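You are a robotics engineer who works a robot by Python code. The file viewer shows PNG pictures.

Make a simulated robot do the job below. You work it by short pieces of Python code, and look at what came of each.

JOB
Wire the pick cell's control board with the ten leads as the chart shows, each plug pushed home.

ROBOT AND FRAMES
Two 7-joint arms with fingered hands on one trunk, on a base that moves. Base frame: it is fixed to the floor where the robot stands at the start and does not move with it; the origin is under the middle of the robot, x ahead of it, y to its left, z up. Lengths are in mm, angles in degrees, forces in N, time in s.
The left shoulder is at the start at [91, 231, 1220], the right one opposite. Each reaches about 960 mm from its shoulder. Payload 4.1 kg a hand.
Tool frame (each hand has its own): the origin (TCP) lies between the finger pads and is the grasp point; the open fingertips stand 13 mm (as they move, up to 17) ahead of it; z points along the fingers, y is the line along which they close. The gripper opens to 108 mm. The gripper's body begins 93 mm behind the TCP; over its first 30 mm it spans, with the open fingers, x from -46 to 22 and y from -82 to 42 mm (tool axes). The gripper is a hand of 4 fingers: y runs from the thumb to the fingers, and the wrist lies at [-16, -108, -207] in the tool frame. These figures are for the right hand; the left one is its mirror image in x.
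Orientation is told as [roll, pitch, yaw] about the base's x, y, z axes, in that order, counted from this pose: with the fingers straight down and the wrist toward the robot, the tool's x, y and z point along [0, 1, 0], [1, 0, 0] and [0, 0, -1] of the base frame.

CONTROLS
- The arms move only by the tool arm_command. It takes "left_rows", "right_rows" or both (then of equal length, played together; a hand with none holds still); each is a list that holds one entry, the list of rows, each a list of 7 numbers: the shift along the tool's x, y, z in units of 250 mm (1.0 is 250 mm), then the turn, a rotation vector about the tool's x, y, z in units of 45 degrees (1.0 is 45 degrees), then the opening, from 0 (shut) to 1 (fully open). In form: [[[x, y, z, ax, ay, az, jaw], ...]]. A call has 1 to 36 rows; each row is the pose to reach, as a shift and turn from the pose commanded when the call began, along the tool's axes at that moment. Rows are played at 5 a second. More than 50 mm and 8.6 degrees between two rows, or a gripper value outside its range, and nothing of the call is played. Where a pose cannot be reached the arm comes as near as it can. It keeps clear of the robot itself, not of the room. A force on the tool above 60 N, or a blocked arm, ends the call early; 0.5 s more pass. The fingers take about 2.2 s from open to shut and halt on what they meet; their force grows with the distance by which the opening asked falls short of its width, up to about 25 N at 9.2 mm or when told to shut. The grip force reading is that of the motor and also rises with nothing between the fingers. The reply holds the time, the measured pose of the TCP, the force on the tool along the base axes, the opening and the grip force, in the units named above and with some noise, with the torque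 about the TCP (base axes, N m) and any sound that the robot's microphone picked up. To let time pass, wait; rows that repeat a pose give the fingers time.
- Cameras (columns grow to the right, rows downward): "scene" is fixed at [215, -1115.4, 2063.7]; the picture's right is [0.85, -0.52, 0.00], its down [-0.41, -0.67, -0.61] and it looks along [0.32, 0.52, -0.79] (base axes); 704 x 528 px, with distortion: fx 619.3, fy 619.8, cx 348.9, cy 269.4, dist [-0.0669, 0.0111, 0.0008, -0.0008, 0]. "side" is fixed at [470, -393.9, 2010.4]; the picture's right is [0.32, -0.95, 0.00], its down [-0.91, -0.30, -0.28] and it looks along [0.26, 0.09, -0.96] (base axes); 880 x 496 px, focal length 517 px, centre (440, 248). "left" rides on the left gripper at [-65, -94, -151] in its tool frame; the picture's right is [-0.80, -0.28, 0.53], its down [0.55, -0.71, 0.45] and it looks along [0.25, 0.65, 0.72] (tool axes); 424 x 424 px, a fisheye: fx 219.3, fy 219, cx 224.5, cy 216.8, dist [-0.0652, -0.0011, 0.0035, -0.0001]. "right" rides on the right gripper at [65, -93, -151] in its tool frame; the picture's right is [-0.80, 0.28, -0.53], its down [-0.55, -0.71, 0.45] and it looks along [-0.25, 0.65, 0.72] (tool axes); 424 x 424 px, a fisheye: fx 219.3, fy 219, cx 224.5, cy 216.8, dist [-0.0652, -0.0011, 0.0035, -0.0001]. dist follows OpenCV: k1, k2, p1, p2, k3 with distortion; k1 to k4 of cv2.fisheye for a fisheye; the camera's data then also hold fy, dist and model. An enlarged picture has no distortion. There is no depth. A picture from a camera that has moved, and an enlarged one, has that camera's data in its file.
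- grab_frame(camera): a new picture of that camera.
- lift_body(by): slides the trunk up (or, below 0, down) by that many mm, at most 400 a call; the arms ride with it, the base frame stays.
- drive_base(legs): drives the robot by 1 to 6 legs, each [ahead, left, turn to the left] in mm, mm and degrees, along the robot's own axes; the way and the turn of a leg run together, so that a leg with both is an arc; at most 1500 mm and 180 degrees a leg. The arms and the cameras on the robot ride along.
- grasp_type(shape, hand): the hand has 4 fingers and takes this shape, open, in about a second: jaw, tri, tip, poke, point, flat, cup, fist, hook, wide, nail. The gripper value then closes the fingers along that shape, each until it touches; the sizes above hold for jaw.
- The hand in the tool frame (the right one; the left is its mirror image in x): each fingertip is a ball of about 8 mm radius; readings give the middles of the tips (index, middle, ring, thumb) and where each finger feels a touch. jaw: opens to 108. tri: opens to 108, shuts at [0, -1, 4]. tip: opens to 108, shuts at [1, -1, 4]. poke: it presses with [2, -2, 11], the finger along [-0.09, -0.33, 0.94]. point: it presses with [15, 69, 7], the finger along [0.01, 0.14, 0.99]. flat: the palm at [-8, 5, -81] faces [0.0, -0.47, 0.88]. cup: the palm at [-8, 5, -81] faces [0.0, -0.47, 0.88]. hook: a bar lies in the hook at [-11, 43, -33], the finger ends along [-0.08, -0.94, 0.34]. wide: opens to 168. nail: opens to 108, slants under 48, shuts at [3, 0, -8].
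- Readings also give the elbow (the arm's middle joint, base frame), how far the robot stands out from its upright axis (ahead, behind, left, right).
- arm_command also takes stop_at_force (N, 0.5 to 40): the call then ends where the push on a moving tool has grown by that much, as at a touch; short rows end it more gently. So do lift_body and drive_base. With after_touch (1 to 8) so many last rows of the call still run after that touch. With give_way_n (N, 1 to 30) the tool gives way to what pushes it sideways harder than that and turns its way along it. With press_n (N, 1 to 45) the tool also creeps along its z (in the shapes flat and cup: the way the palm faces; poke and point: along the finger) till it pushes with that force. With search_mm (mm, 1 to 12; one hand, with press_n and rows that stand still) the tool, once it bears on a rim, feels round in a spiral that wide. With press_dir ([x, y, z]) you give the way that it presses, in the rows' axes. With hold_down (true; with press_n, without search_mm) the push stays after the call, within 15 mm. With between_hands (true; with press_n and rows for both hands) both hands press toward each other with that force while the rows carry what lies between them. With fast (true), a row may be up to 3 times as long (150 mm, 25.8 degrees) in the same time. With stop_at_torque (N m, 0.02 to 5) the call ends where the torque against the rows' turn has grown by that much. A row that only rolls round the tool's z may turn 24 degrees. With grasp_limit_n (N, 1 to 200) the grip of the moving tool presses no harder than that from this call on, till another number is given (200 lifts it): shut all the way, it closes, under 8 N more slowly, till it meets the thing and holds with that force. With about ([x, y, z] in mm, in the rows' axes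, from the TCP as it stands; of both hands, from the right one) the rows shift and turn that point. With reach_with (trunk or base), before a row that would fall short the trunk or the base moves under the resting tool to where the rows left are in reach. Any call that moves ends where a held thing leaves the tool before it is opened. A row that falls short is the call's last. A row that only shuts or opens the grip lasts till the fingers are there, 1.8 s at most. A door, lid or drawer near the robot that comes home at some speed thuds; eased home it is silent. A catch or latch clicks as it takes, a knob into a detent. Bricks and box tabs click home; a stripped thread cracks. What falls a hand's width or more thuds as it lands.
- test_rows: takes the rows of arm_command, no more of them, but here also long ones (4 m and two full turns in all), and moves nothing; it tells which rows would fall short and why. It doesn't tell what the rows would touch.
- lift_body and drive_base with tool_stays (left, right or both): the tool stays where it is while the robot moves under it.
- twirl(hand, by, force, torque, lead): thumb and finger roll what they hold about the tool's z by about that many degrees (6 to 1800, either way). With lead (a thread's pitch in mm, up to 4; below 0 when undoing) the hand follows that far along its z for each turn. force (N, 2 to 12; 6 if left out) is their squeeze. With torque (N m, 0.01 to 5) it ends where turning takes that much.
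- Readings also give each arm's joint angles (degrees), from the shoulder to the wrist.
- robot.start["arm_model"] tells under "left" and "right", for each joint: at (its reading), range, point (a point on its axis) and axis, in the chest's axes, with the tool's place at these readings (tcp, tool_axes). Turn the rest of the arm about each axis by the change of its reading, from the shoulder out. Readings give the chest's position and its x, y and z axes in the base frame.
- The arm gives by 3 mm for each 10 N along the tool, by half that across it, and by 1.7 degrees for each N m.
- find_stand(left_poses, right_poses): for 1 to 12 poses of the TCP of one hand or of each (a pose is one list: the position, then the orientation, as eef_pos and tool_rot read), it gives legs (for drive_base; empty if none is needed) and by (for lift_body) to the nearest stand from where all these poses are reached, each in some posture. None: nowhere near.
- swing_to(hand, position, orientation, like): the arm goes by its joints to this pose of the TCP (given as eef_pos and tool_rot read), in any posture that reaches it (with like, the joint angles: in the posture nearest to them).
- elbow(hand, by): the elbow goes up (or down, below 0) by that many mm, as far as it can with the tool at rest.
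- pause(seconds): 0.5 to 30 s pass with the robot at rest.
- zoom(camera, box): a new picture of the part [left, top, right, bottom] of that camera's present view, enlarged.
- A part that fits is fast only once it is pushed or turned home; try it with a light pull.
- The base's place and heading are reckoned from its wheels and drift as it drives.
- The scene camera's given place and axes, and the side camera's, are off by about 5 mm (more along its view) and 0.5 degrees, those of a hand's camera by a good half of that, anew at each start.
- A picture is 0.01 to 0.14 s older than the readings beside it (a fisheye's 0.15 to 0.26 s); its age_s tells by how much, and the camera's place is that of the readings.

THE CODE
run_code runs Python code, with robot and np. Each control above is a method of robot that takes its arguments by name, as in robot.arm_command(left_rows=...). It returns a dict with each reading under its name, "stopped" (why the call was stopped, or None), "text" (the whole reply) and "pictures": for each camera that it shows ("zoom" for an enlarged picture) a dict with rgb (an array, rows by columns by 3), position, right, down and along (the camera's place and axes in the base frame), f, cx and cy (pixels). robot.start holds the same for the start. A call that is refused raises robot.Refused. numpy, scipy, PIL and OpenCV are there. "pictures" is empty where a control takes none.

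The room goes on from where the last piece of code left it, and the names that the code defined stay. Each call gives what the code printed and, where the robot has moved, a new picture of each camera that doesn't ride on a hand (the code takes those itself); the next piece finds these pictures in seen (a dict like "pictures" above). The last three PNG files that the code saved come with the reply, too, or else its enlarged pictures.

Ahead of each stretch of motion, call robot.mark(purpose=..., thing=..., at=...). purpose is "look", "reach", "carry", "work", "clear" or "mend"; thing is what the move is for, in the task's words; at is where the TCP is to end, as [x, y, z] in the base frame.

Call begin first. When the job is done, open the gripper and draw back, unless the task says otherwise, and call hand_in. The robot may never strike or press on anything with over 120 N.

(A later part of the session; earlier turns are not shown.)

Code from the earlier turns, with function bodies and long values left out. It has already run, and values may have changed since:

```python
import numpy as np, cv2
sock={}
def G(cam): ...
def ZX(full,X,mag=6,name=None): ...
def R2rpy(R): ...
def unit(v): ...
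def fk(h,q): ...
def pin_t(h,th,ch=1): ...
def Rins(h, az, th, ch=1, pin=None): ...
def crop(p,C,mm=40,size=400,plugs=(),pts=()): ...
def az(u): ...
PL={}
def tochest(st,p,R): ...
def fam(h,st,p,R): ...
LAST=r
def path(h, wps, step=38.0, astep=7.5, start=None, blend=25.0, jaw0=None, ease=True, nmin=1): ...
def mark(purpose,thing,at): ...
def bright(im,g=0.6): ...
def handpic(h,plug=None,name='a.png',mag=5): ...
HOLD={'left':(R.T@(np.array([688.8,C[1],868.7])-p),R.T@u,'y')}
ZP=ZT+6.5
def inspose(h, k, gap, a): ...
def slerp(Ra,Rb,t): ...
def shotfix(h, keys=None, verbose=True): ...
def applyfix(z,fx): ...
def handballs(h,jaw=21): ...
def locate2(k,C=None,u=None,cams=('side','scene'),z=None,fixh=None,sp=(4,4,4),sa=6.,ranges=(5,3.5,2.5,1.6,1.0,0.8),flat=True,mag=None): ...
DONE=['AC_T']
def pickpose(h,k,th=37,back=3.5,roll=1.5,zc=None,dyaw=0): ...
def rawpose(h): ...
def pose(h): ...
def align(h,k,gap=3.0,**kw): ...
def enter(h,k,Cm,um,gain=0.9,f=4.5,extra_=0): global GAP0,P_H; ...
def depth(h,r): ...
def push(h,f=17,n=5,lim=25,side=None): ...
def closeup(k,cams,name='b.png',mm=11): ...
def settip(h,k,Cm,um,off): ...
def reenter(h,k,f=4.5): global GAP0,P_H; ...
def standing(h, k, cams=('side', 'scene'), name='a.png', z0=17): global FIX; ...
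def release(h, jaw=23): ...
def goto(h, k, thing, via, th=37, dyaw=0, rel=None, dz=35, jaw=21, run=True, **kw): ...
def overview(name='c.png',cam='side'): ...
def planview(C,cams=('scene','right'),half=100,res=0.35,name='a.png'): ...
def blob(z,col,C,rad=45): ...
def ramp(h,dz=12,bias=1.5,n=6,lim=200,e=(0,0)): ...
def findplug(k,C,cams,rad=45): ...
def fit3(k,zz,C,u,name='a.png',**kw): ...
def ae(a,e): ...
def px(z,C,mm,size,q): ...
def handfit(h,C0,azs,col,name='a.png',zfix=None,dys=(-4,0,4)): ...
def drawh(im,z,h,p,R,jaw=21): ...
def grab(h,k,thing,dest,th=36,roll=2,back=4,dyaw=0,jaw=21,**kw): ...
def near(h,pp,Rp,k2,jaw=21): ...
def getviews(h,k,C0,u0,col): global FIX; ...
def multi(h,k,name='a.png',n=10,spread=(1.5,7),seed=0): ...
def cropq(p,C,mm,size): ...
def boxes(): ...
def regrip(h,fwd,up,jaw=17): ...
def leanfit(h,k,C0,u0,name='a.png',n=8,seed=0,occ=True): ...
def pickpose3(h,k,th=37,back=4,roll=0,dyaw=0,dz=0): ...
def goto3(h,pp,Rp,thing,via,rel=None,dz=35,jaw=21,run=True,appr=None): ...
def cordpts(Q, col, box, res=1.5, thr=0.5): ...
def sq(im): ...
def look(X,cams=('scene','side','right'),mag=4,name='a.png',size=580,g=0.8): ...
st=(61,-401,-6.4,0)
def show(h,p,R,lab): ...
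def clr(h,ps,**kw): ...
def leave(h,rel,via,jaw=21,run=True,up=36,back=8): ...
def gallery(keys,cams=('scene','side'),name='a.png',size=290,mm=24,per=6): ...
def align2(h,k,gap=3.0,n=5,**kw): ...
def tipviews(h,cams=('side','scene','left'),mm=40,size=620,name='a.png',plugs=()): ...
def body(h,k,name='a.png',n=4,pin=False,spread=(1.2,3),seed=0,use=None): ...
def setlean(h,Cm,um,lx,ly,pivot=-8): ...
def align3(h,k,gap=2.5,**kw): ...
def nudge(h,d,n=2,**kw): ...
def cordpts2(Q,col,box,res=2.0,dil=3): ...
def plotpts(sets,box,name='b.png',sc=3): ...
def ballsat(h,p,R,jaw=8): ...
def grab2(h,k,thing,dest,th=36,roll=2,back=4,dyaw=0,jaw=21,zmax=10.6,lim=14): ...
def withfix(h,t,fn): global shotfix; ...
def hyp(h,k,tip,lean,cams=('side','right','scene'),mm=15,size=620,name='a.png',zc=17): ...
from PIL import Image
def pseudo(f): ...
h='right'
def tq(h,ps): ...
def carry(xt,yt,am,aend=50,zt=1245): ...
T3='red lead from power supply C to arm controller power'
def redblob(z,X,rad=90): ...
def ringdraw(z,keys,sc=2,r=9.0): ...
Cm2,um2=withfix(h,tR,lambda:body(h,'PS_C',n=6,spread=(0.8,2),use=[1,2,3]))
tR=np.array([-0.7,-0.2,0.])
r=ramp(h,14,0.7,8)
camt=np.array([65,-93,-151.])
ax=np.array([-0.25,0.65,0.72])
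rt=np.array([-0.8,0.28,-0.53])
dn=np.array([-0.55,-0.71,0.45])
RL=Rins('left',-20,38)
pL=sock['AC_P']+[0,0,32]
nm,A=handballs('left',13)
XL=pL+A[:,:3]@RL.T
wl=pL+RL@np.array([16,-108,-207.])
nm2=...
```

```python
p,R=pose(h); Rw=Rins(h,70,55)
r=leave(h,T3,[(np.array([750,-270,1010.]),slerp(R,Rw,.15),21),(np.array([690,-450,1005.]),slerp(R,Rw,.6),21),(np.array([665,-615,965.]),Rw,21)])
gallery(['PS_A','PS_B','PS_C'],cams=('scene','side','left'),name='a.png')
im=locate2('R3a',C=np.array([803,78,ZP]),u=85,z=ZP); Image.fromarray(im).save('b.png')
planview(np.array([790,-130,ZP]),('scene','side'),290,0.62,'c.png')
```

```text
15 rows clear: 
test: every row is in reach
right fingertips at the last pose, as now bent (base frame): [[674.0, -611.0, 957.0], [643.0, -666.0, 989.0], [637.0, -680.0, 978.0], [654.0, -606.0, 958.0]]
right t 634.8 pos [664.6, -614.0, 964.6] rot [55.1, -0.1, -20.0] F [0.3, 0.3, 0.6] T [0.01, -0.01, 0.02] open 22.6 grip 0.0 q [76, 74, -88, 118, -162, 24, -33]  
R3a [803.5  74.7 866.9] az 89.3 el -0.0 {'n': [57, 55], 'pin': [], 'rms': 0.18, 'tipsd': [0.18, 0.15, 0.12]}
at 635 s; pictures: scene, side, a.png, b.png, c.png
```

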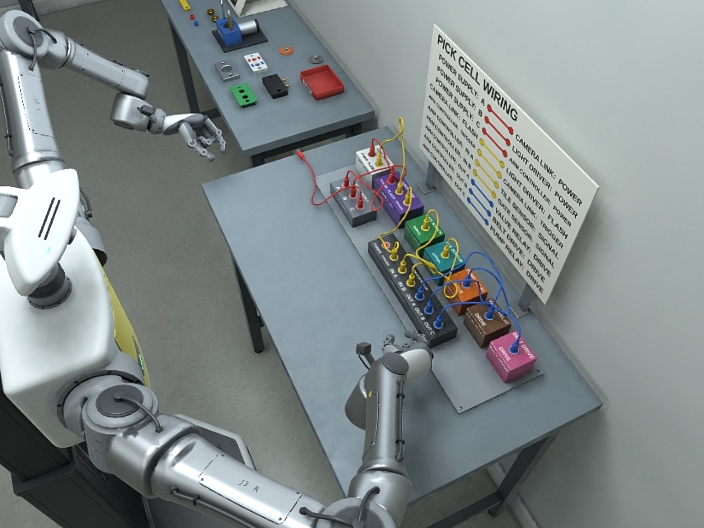

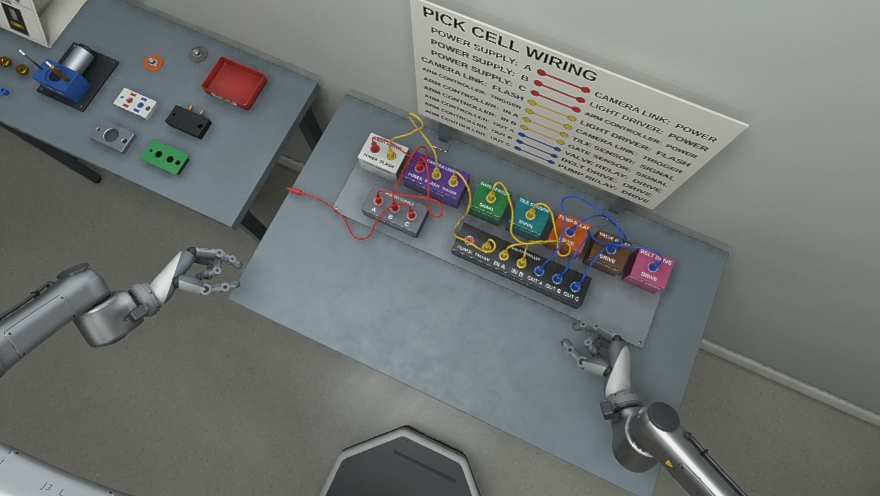

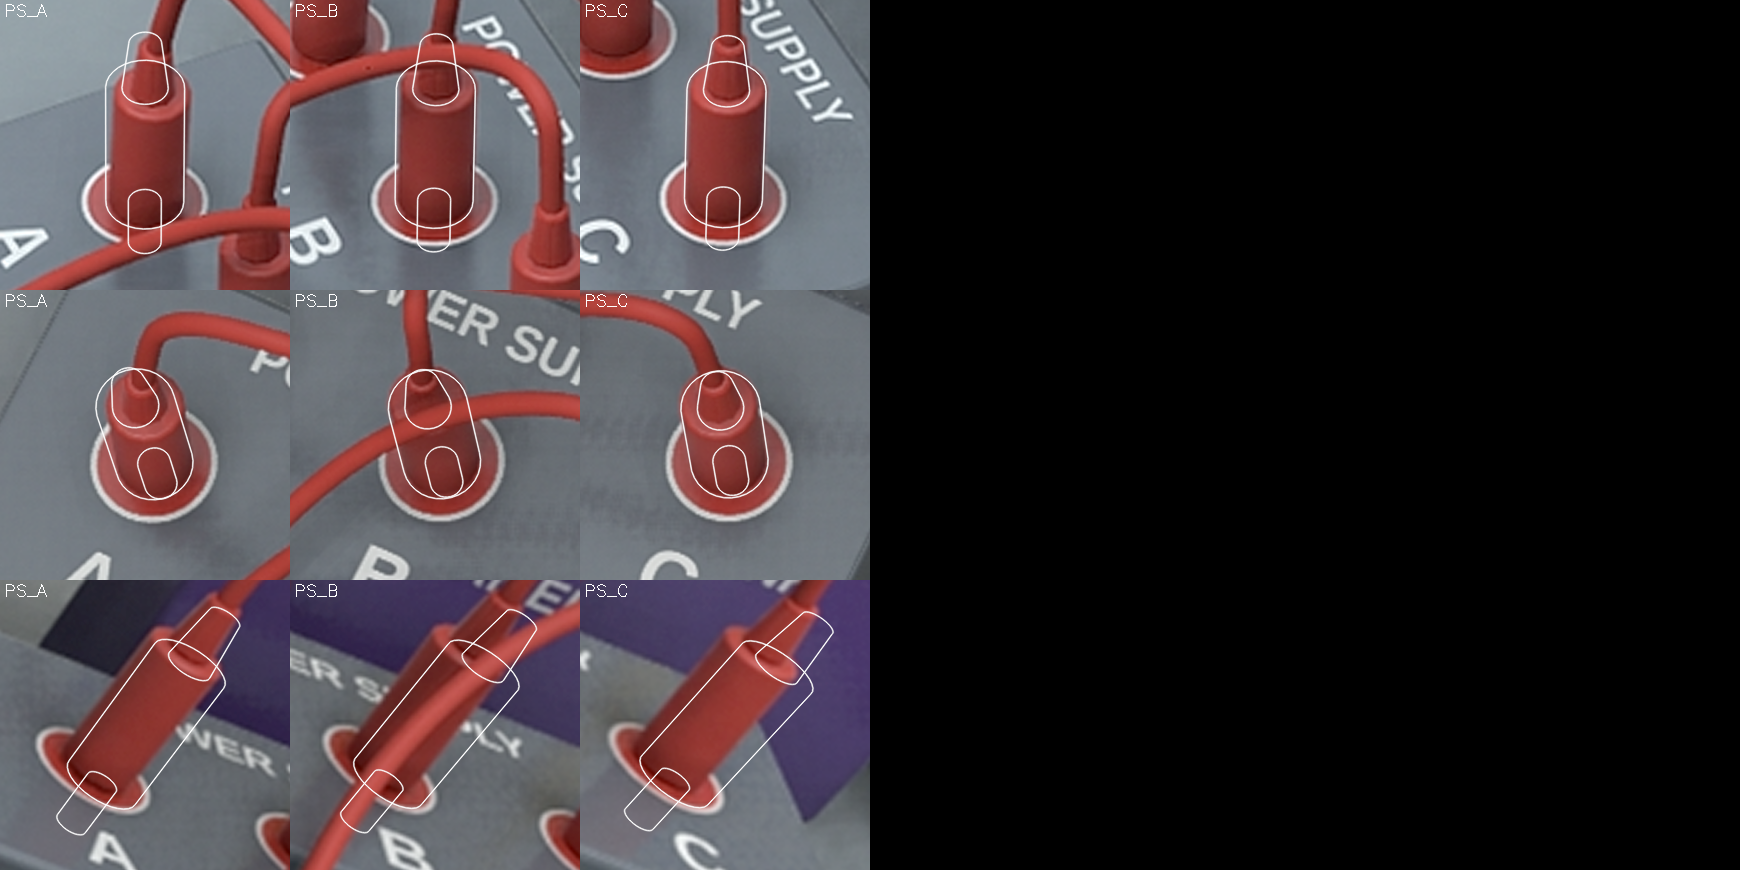

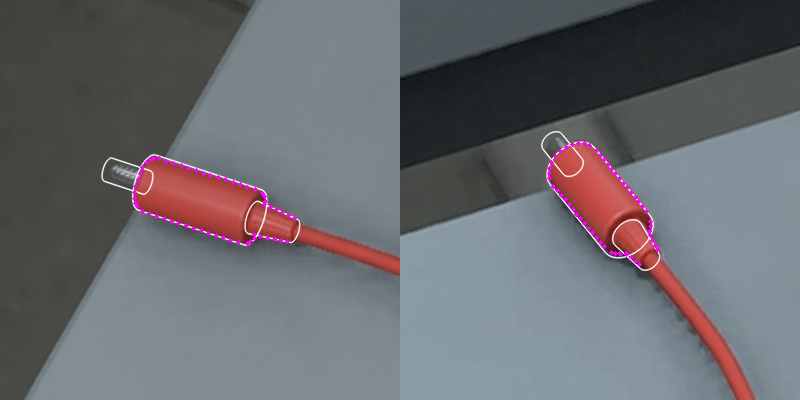

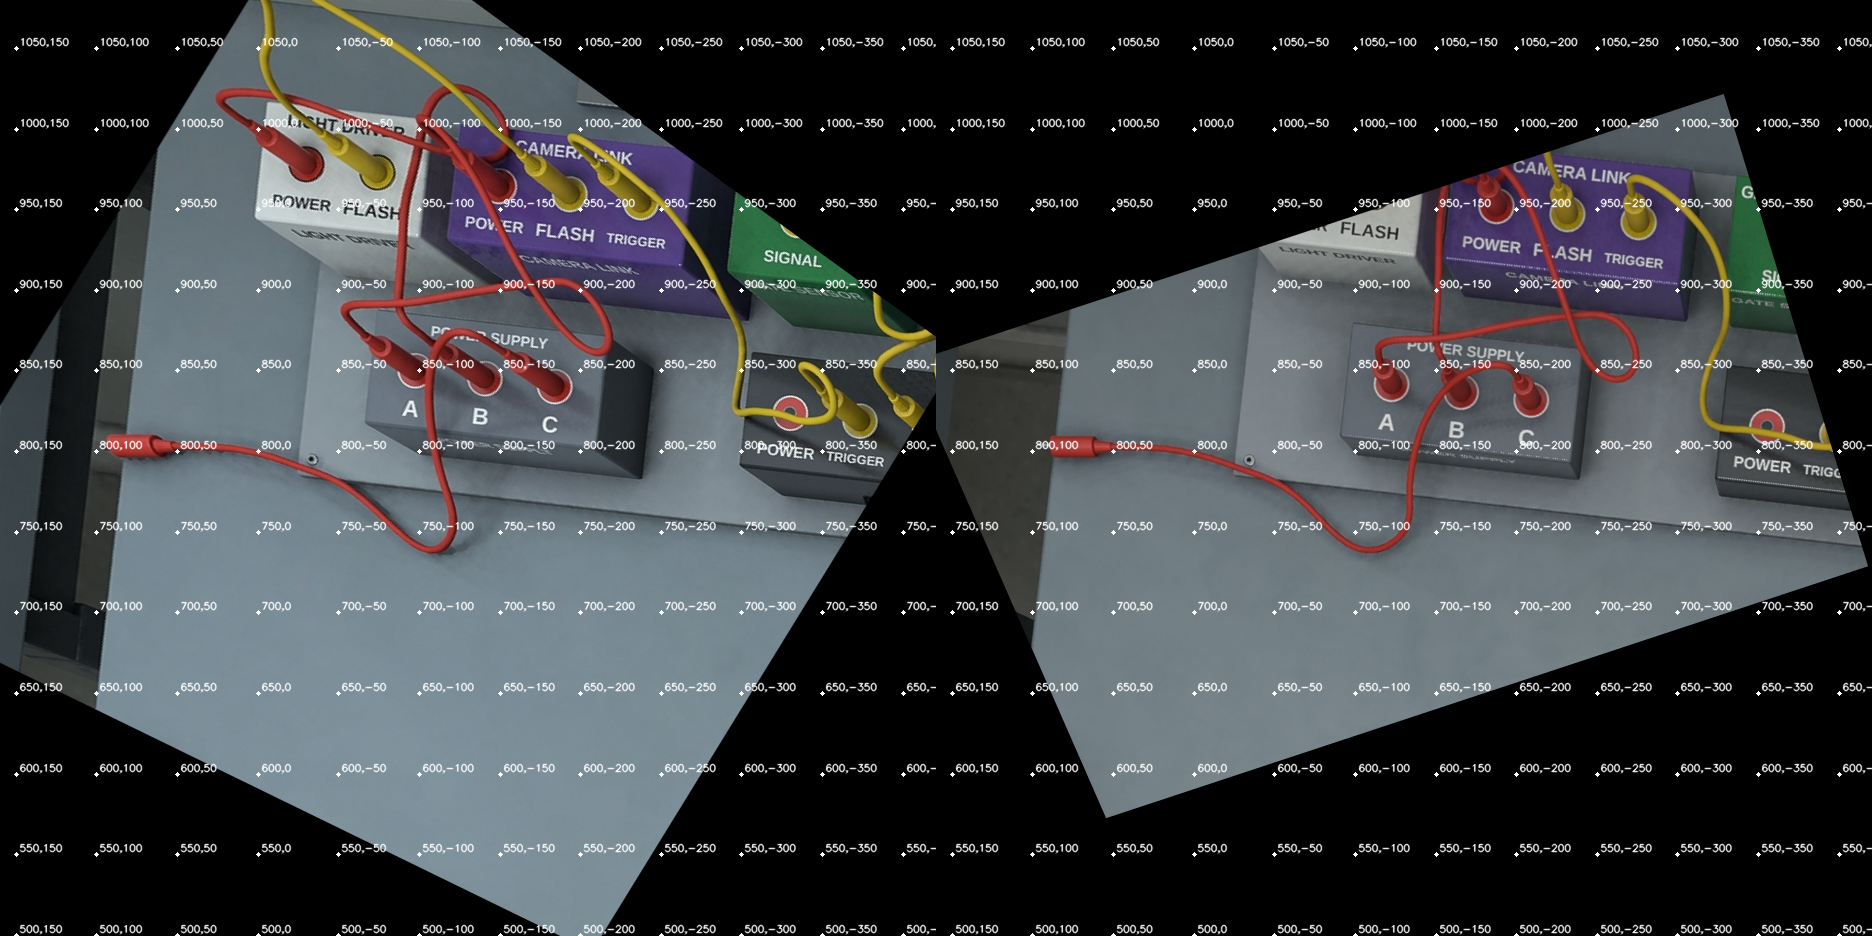

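```python
h='left'
for th in (33,35,38):
    pp,Rp=pickpose(h,'R3a',th=th,back=4.5,roll=2)
    print(th,pp,R2rpy(Rp),'cam',pp+Rp@np.array([-65,-94,-151.]),'wrist',pp+Rp@np.array([16,-108,-207.]),fam(h,st,pp,Rp)[:2],clr(h,(pp,Rp,21)))
pp,Rp=pickpose(h,'R3a',th=35,back=4.5,roll=2); show(h,pp,Rp,'pick')
p,R=pose(h); print(p,R2rpy(R))
HOLD[h]=(np.array([0.8,-2,8.5]),pin_t(h,35),'r'); ph,Rh=inspose(h,'AC_P',30,-20); print(ph,R2rpy(Rh))
def mk(vs,R0,R1,j=21): return [(np.array(v[:3],float),slerp(R0,R1,v[3]),j) for v in vs]
for via in ([(650,50,1010,.45),(770,65,985,.95)],[(640,0,1020,.6),(760,50,985,1)]):
    w=mk(via,R,Rp)+[(pp+[0,0,75],Rp,21),(pp+[0,0,35],Rp,21),(pp,Rp,21)]
    ps=path(h,w); print(tq(h,ps),clr(h,ps[:-2]))
    w2=w+[(pp+[0,0,30],Rp,21)]+mk([(780,30,980,.15),(720,-100,1040,.55),(720,-270,1040,.95),(780,-345,1000,1)],Rp,Rh)+[(ph,Rh,21),(ph-[0,0,42],Rh,21)]
    print('  ',tq(h,path(h,w2)))
```

```text
33 [803.3  66.5 870.7] [57.  -2.  -0.7] cam [706.4 -94.4 895.2] wrist [689. -97. 993.] (np.float64(18.610810419926935), array([  86.3,   58. , -118.6,   80.2, -145.4,   68.6, -121. ])) clear: index/table 6@0, thumb/table 11@0, cam/table 16@0
35 [803.3  66.5 870.9] [55.  -2.  -0.7] cam [706.3 -93.3 900.9] wrist [688.8 -92.4 998.8] (np.float64(19.03757059630678), array([  86. ,   59.3, -117.3,   80.5, -145. ,   67.2, -121.4])) clear: index/table 7@0, thumb/table 11@0, cam/table 22@0
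38 [803.3  66.7 871. ] [52.  -2.  -0.7] cam [706.  -91.2 909.5] wrist [ 688.6  -85.2 1007.2] (np.float64(19.816808598295154), array([  85.5,   61.2, -115.4,   81. , -144.2,   65.1, -122. ])) clear: index/table 7@0, thumb/table 12@0
pick [(35, [28, 12, 10, 79, -40, -65, -13]), (34, [38, 57, -56, 88, 1, -81, 37]), (18, [37, -5, 51, 95, 143, 51, 122])]
[564.4  67.6 997.7] [-55.1  -0.2  18.3]
[ 800.2 -353.3  967.6] [-35.   0.  70.]
left hand would fall short: row 14, 15, 16, 17, 18, 19 (row 14: joint 1, 2 at its end (1 is at the shoulder); short by 8.0 mm and 3.0 degrees; another posture of the arm reaches the last pose; with reach_with the robot looks for a @[760.  64. 987.] clear:
   left hand would fall short: row 13, 14, 15, 16, 17, 18, 19, 20, 21, 22, 23, 24, 25, 26, 27, 28, 29, 30, 31, 32, 33, 34, 35, 36 (row 13: joint 1, 2 at its end (1 is at the shoulder); short by 7.0 mm and 3.0 degrees; another posture @[759.  64. 987.]
left hand would fall short: row 15, 16, 17, 18, 19, 20 (row 15: joint 1, 2 at its end (1 is at the shoulder); short by 23.0 mm and 8.0 degrees; another posture of the arm reaches the last pose; with reach_with the robot looks for  @[752.  47. 987.] clear:
   left hand would fall short: row 14, 15, 16, 17, 18, 19, 20, 21, 22, 23, 24, 25, 26, 27, 28, 29, 30, 31, 32, 33, 34, 35, 36 (row 14: joint 1, 2 at its end (1 is at the shoulder); short by 20.0 mm and 7.0 degrees; another posture of @[750.  46. 988.]
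at 635 s; pictures: scene, side
```

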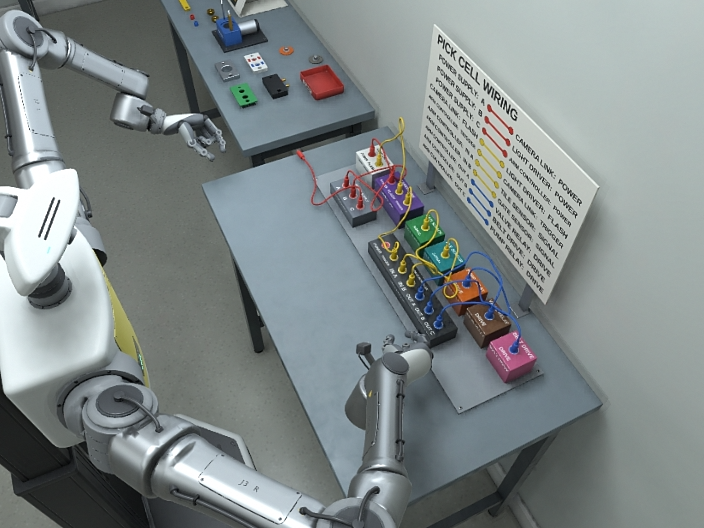

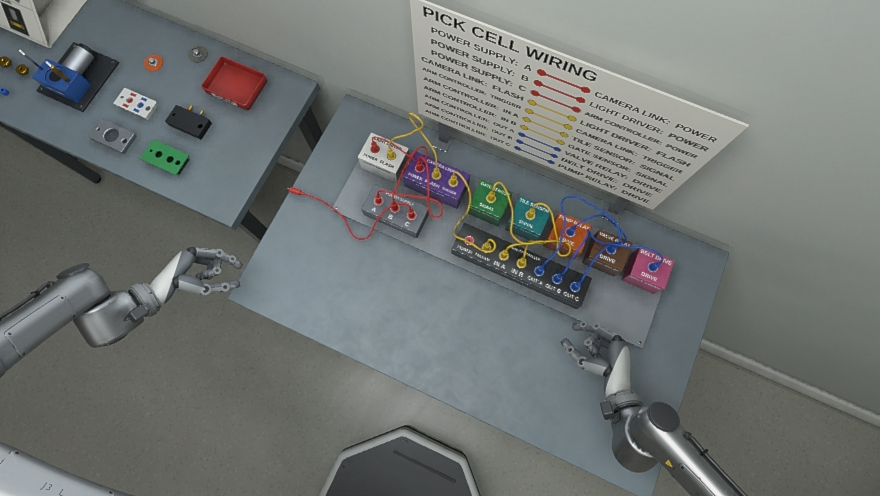

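```python
pseudo(fk); pseudo(tochest)
print(LAST['left_joint angles'],LAST['chest position'],LAST['left_elbow'])
print([ (j['range']) for j in robot.start['arm_model']['left']['joints']] if 'joints' in robot.start['arm_model']['left'] else robot.start['arm_model']['left'])
for via in ([(620,-100,1010,.1),(680,-110,1040,.5),(765,10,1000,.95)],[(640,-40,1010,.05),(720,-20,1030,.45),(785,50,995,.95)],[(680,30,1000,.0),(760,40,1010,.45),(795,62,990,.95)],[(660,-130,990,0),(720,-90,1030,.45),(785,30,995,.95)]):
    w=mk(via,R,Rp)+[(pp+[0,0,75],Rp,21),(pp+[0,0,35],Rp,21),(pp,Rp,21)]
    ps=path(h,w); print(via,tq(h,ps),clr(h,ps[:-2]))
    w2=w+[(pp+[0,0,30],Rp,21)]+mk([(780,30,980,.15),(720,-100,1040,.55),(720,-270,1040,.95),(780,-345,1000,1)],Rp,Rh)+[(ph,Rh,21),(ph-[0,0,42],Rh,21)]
    print('  ',tq(h,path(h,w2)))
```

```text
fk (h, q) 
 MOD h [] ->m np eye 3 ()1 ->R np zeros 3 ()1 ->t np zeros (7, 3) ()1 ->P np zeros (7, 3) ()1 ->A np radians q, m 'at' [] - ()1 ->dq 
 range 7 ()1 get_iter for_iter:to L2 ->i 
 R, m 'pt' [] i [] @ t + P, i -> R, m 'ax' [] i [] @ A, i -> rod m 'ax' [] i [] dq, i [] ()2 ->Ri, R m 'pt' [] i [] Ri, m 'pt' [] i [] @ - @ t + ->t, R Ri @ ->R jump_back:to L1 
 end_for 
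 R, m 'tcp' [] @ t + R, m 'R' [] @ P, A build_tup return_va 

tochest (st, p, R) 
 rod np array build_lis (0, 0, 1.0) list_exte ()1 np radians st 2 [] ()1 ()2 ->Rz np array st 0 [] st 1 [] 1193.2 st 3 [] + build_lis ()1 ->o, Rz T p, o - @ Rz T R @ build_tup return_va 

[-6.4, 122.7, -43.9, 102.4, -124.1, -38.6, -69.3] [64.9, -397.0, 1193.5] [224.0, 158.3, 1378.5]
{'at': [106.49, 31.19, -66.85, 69.74, -107.37, 87.52, -119.45], 'range': [[-66.0, 170.0], [-23.0, 147.0], [-147.0, 147.0], [2.0, 144.0], [-164.0, 164.0], [-115.0, 115.0], [-172.0, 172.0]], 'point': [[66.0, 168.1, 0.2], [86.8, 233.5, 26.8], [193.5, 250.8, 65.5], [445.8, 260.2, 161.0], [516.2, 183.6, 197.3], [564.6, -43.7, 222.8], [598.0, -43.8, 179.1]], 'axis': [[0.001, -0.956, -0.2935], [-0.2869, -0.2815, 0.9157], [-0.9293, -0.1505, -0.3374], [0.3553, -0.1138, -0.9278], [-0.4168, 0.8691, -0.2662], [0.6924, 0.4933, 0.5265], [-0.6064, 0.0025, 0.7952]], 'slides': [False, False, False, False, False, False, False], 'tcp': [674.0, -60.6, 16.5], 'tool_axes': [[0.0, 1.0, -0.0031], [1.0, 0.0, 0.0057], [0.0057, -0.0031, -1.0]]}
[(620, -100, 1010, 0.1), (680, -110, 1040, 0.5), (765, 10, 1000, 0.95)] every row is in reach clear:
   every row is in reach
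[(640, -40, 1010, 0.05), (720, -20, 1030, 0.45), (785, 50, 995, 0.95)] left hand would fall short: row 9, 10, 11, 12, 13, 14, 15, 16, 17, 18, 19, 20, 21, 22 (row 9: joint 2 at its end (1 is at the shoulder); short by 13.0 mm and 7.0 degrees; another posture of the arm reaches the last pose; with reac @[ 706.  -24. 1026.] clear:
   left hand would fall short: row 8, 9, 10, 11, 12, 13, 14, 15, 16, 17, 18, 19, 20, 21, 22, 23, 24, 25, 26, 27, 28, 29, 30, 31, 32, 33, 34, 35, 36 (row 8: joint 2 at its end (1 is at the shoulder); short by 15.0 mm and 8.0 degrees;  @[ 706.  -23. 1027.]
[(680, 30, 1000, 0.0), (760, 40, 1010, 0.45), (795, 62, 990, 0.95)] left hand would fall short: row 9, 10, 11, 12, 13, 14, 15, 16, 17, 18, 19, 20, 21, 22 (row 9: joint 2, 5 at its end (1 is at the shoulder); short by 4.0 mm and 2.0 degrees; another posture of the arm reaches the last pose; with re @[ 743.   38. 1008.] clear:
   left hand would fall short: row 8, 9, 10, 11, 12, 13, 14, 15, 16, 17, 18, 19, 20, 21, 22, 23, 24, 25, 26, 27, 28, 29, 30, 31, 32, 33, 34, 35, 36 (row 8: joint 2 at its end (1 is at the shoulder); short by 4.0 mm and 2.0 degrees; a @[ 743.   38. 1008.]
[(660, -130, 990, 0), (720, -90, 1030, 0.45), (785, 30, 995, 0.95)] every row is in reach clear:
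   every row is in reach
at 635 s; pictures: scene, side
```

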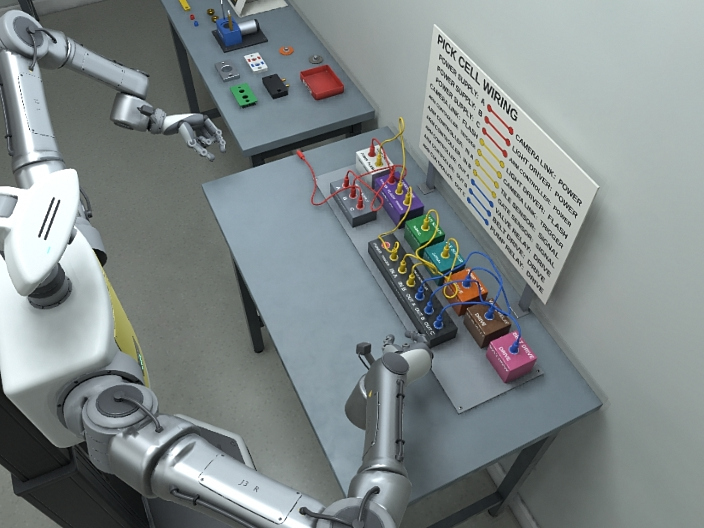

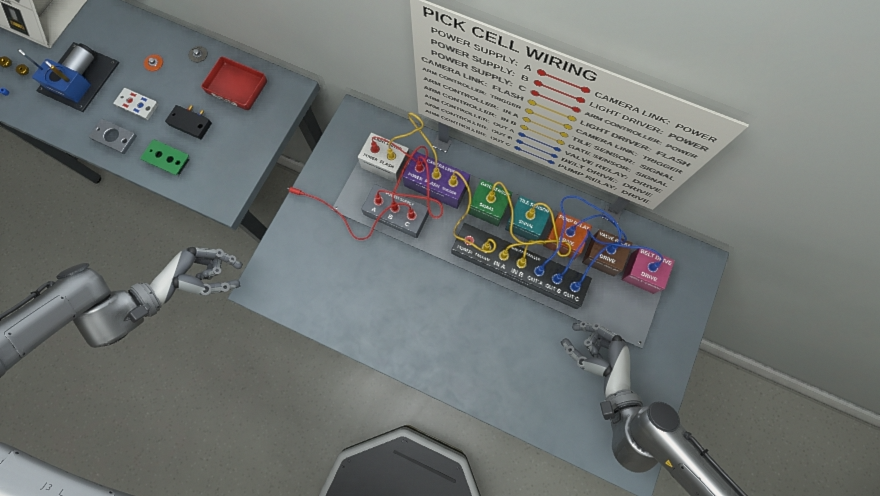

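```python
r=goto(h,'R3a',T3,via=[(620,-100,1010,.1),(680,-110,1040,.5),(765,10,1000,.95)],th=35,roll=2,back=4.5)
handpic(h,(PL['R3a'][0],PL['R3a'][1],'r'),mag=3.5,name='a.png')
tipviews(h,cams=('side','scene'),plugs=[(PL['R3a'][0],PL['R3a'][1],'r')],name='b.png')
```

```text
pick clear: index/table 7@0, thumb/table 11@0, cam/table 22@0
way clear: 
test: every row is in reach
left fingertips at the last pose, as now bent (base frame): [[821.0, 70.0, 866.0], [798.0, 31.0, 905.0], [793.0, 34.0, 925.0], [784.0, 71.0, 867.0]]
left t 640.3 pos [802.6, 66.5, 904.0] rot [55.3, -2.1, -0.8] F [0.6, 0.5, 0.8] T [-0.02, -0.03, -0.02] open 20.4 grip 0.1 q [64, 68, -75, 89, -157, 80, -143]
at 640 s; pictures: scene, side, a.png, b.png
```

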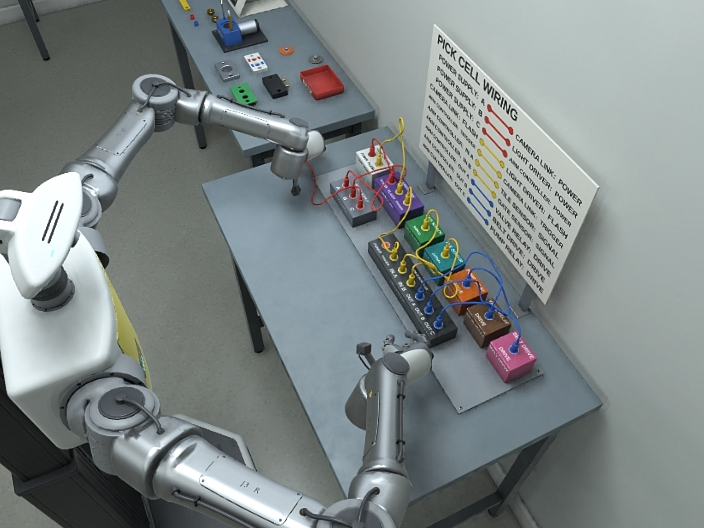

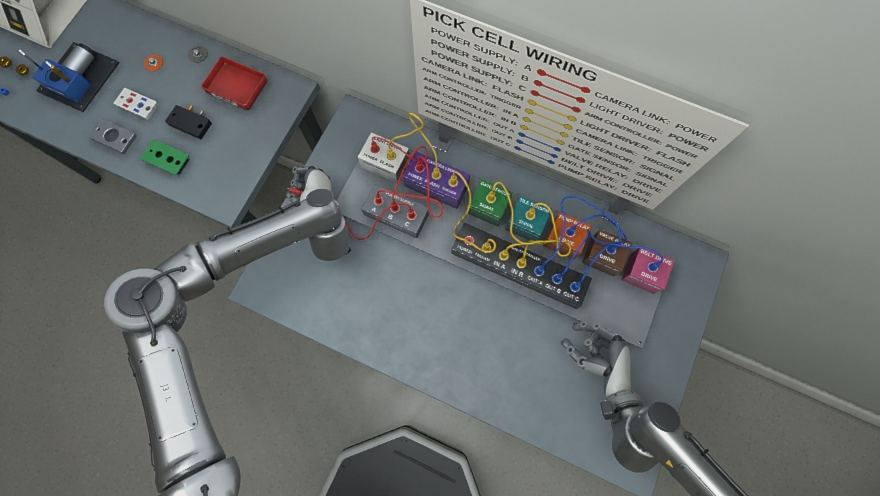

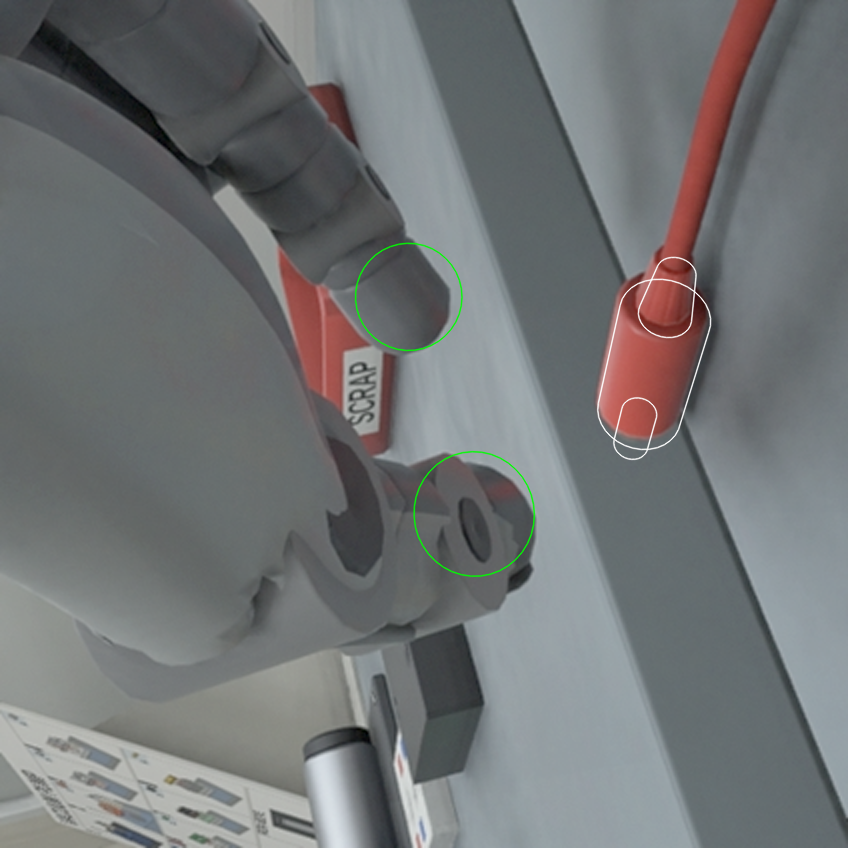

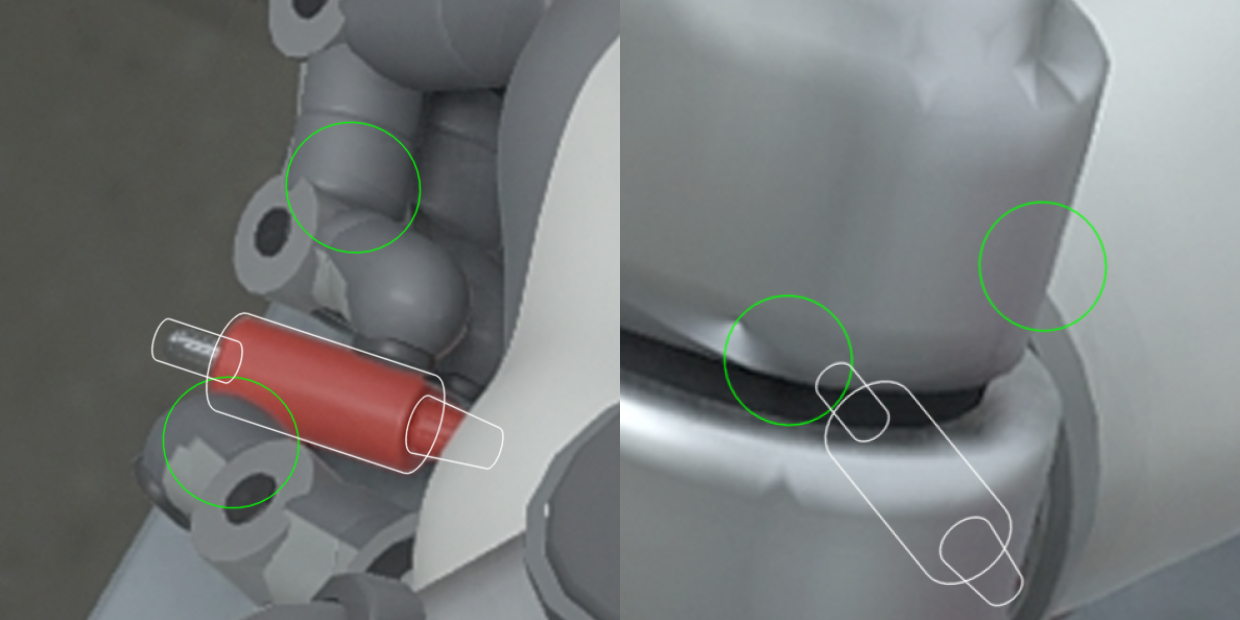

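```python
PL['R3a']=(PL['R3a'][0]+np.array([2.3,-1.2,0]),PL['R3a'][1])
ok=grab2(h,'R3a',T3,'AC_P',th=35,roll=2,back=4.0,dyaw=0,jaw=21,lim=12); print(ok)
```

```text
left t 642.8 pos [807.0, 66.7, 873.5] rot [55.0, -2.1, -0.7] F [1.0, 0.0, 0.2] T [-0.03, -0.02, 0.0] open 20.4 grip 0.0 q [63, 66, -76, 86, -159, 78, -141]  
 miss [1.2 1.4 1.2] touch None
left t 644.3 pos [804.6, 64.9, 871.0] rot [54.7, -1.7, -0.7] F [-0.4, 0.4, 3.8] T [0.06, 0.04, 0.0] open 20.9 grip 0.1 q [62, 66, -76, 86, -159, 78, -141]  
 tips z [7.7 8.2] touch [None, None, None, [-3.5, -23.5, 12.6]] mean [0.35, 0.36, 2.45]
left t 646.0 pos [804.2, 65.1, 871.5] rot [54.7, -1.7, -0.7] F [0.5, -0.3, 2.5] T [0.04, 0.03, -0.02] open 6.6 grip 5.8 q [62, 66, -76, 86, -159, 78, -141]  
 touch [[-1.0, 4.9, 4.9], None, None, [-2.1, -12.3, 7.3]] tips [[-0.9, 9.1, 4.1], [0.9, -15.0, 3.4]]
 hold [ 0.6 -3.7  8.5] [0.576, -0.0, 0.817]
 tips z [8.1 9.3]
left t 647.5 pos [804.9, 66.9, 883.8] rot [54.8, -1.9, -0.7] F [-0.4, 0.4, -0.1] T [0.0, 0.01, -0.01] open 4.3 grip 5.9 q [63, 67, -76, 87, -158, 78, -142]  
 touch [[-1.7, 4.7, 4.8], None, None, [-2.0, -9.3, 5.0]] tips [[-1.5, 9.0, 5.1], [0.2, -15.1, 4.3]]
True
at 647 s; pictures: scene, side, a.png
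```

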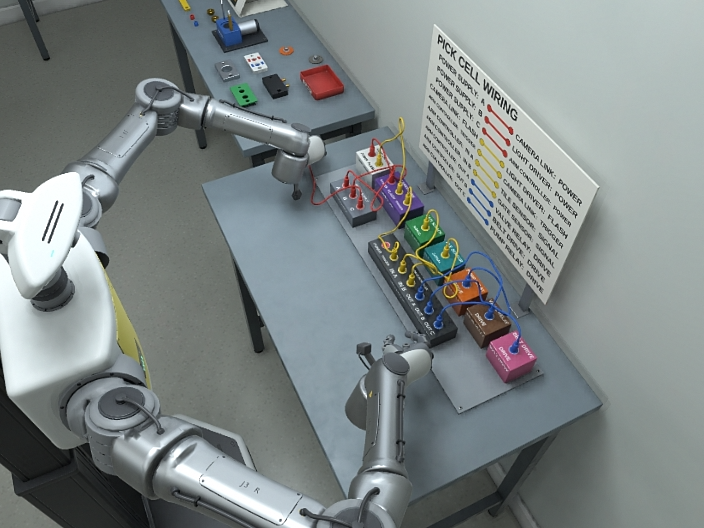

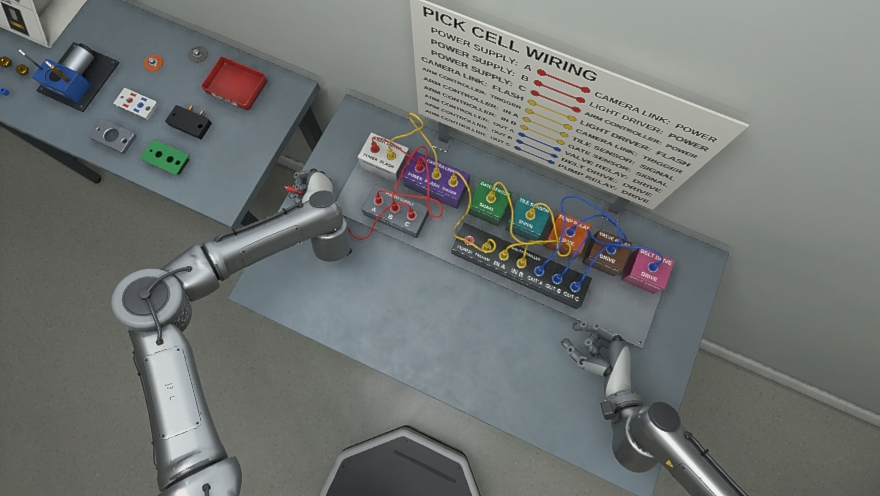

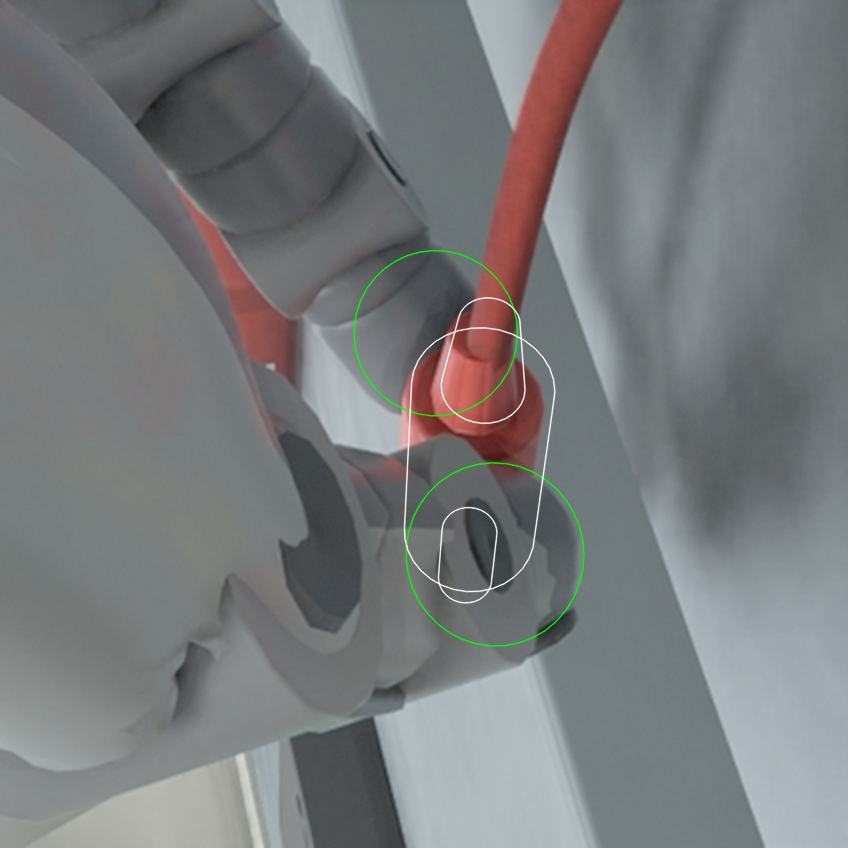

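```python
HOLD[h]=(np.array([0.8,-3,8.5]),pin_t(h,35),'r')
S=sock['AC_P']
zz=[ZX(G(c),S+[0,10,25],m) for c,m in (('scene',6),('side',6),('right',5))]
zz[2]=applyfix(zz[2],shotfix('right',['AC_P'],False))
ims=[]
for z in zz:
    pts=[S+[0,0,d] for d in range(0,70,10)]
    ims.append(bright(crop(z,S+[0,5,25],70,640,[],pts),0.8))
Image.fromarray(np.hstack(ims)).save('a.png')
pseudo(cordpts2); pseudo(plotpts)
```

```text
cordpts2 (Q, col, box, res=2.0, dil=3) 
 np stack np meshgrid box get_iter a b swap build_lis swap get_iter for_iter:to L2 unpack_se ->a, b np arange a, b res ()3 list_appe jump_back:to L1 end_for swap ->b ->a 'indexing' 'ij' build_map ()1 -1 ()2 reshape -1 3 ()2 ->g 
 Q get_iter for_iter:to L4 ->q 
 cv2 dilate cmask q 'rgb' [] col ()2 astype np uint8 ()1 np ones dil, dil build_tup np uint8 ()2 ()2 ->m np int32 proj q, g ()2 ()1 ->uv, uv 0 compare_o:>= all 1 ()1 uv None None build_sli 0 build_tup [] m shape 1 [] compare_o:< & uv None None build_sli 1 build_tup [] m shape 0 [] compare_o:< & ->ins 0 uv, ins unary_inv -> 
 g, ins m, uv None None build_sli 1 build_tup [] uv None None build_sli 0 build_tup [] build_tup [] 0 compare_o:> & [] ->g jump_back:to L3 
 end_for 
 g return_va 
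 swap 
 swap ->b ->a reraise 

plotpts (sets, box, name='b.png', sc=3) 
 box unpack_se unpack_se ->x0, x1 unpack_se ->y0, y1 unpack_se ->z0, z1 
 np full int x1, x0 - sc * ()1 int y1, y0 - sc * ()1 3 build_tup 40 np uint8 ()3 ->A np full int x1, x0 - sc * ()1 int z1, z0 - sc * ()1 3 build_tup 60 np uint8 ()3 ->B 
 sets get_iter extended_ for_iter:to L12 unpack_se ->P, c 
 P get_iter for_iter:to L11 ->q 
 cv2 circle A int y1, q 1 [] - sc * ()1 int x1, q 0 [] - sc * ()1 build_tup int max 2 len q ()1 3 compare_o:bool(>) pop_jump_:to L3 q 3 [] jump_forw:to L4 0 sc * ()2 ()1 c len q ()1 3 compare_o:bool(==) pop_jump_:to L5 -1 jump_forw:to L6 1 ()5 cv2 circle B int q 2 [] z0 - sc * ()1 int x1, q 0 [] - sc * ()1 build_tup int max 2 len q ()1 3 compare_o:bool(>) pop_jump_:to L7 q 3 [] jump_forw:to L8 0 sc * ()2 ()1 c len q ()1 3 compare_o:bool(==) pop_jump_:to L9 -1 jump_forw:to L10 1 ()5 jump_back:to L2 
 end_for extended_ jump_back:to L1 
 end_for 
 range int x0 20 // 1 + ()1 20 * x1 20 ()3 get_iter for_iter:to L14 ->x 
 cv2 putText A str x ()1 0 int x1, x - sc * ()1 4 + build_tup 0 0.4 (255, 255, 255) 1 ()7 jump_back:to L13 
 end_for 
 range int y0 20 // 1 + ()1 20 * y1 20 ()3 get_iter for_iter:to L16 ->y cv2 putText A str y ()1 int y1 y - sc * ()1 14 - 10 build_tup 0 0.35 (255, 255, 255) 1 ()7 jump_back:to L15 end_for 
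 range int z0 20 // 1 + ()1 20 * z1 20 ()3 get_iter for_iter:to L18 ->z cv2 putText B str z ()1 int z z0 - sc * ()1 14 - 10 build_tup 0 0.35 (255, 255, 255) 1 ()7 jump_back:to L17 end_for 
 Image fromarray np hstack A, B build_lis ()1 ()1 save name ()1 return_co:None
at 647 s; pictures: a.png
```

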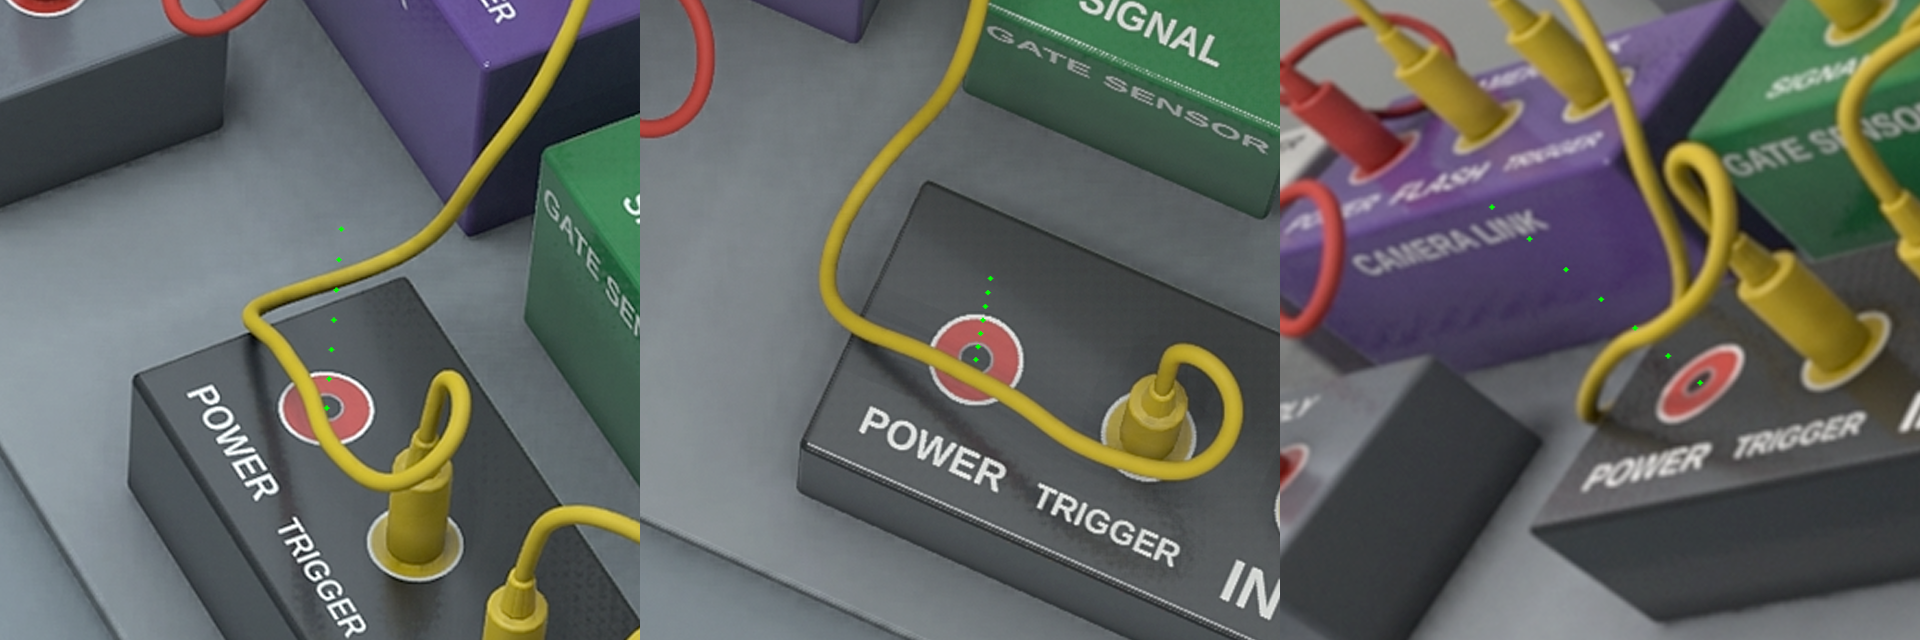

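```python
box=((760,880),(-430,-290),(890,1000))
P=cordpts2(zz,'y',box,res=1.0,dil=1)
P=P[(np.hypot(P[:,0]-sock['AC_T'][0],P[:,1]-sock['AC_T'][1])>8)|(P[:,2]>945)]
print(sock['AC_T'],S)
for y in range(-410,-300,5):
    q=P[(np.abs(P[:,1]-y)<1.5)&(P[:,0]<815)]
    if len(q): print(y,'rel',(q.mean(0)-S).round(1),(q.max(0)-q.min(0)).round())
sets=[(P[::3],(255,220,0)),(np.array([[*(S+[0,0,d]),6.5] for d in (0,13,26)]),(255,60,60))]
for a,c in((-20,(0,255,0)),(-45,(0,200,255))):
    pa,Ra=inspose(h,'AC_P',-9.5,a); nm,A=handballs(h,13); X=pa+A[:,:3]@Ra.T
    sets.append((np.c_[X,A[:,3]][[i for i,n in enumerate(nm) if n in('ttip','itip','thumb','index')]],c))
plotpts(sets,box,'b.png',sc=6)
```

```text
[ 798.8 -398.3  907.7] [ 803.5 -356.6  907.7]
-410 rel [-13.7 -53.5  32.6] [23.  2. 73.]
-405 rel [-12.5 -48.4  28.5] [29.  2. 69.]
-400 rel [ -8.7 -43.5  33.3] [32.  2. 65.]
-395 rel [ -2.3 -38.4  12.1] [34.  2. 62.]
-390 rel [ -7.7 -33.5   7.3] [29.  2. 49.]
-385 rel [-21.2 -28.4  32.6] [7. 2. 8.]
-380 rel [-19.4 -23.4  31. ] [6. 2. 8.]
-375 rel [-16.7 -18.4  28.8] [6. 2. 8.]
-370 rel [-14.8 -13.4  27.2] [6. 2. 8.]
-365 rel [-13.   -8.4  25.3] [7. 2. 8.]
-360 rel [-11.2  -3.4  23.2] [5. 2. 6.]
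-355 rel [-9.7  1.6 20.8] [5. 2. 5.]
-350 rel [-8.   6.6 18.1] [5. 2. 5.]
-345 rel [-6.7 11.6 15.3] [4. 2. 5.]
-340 rel [-5.4 16.6 12.4] [5. 2. 4.]
-335 rel [-4.3 21.6  9. ] [5. 2. 4.]
-330 rel [-2.2 26.6  5.5] [4. 2. 5.]
-325 rel [ 0.9 31.5  2.1] [5. 2. 4.]
at 647 s; pictures: b.png
```

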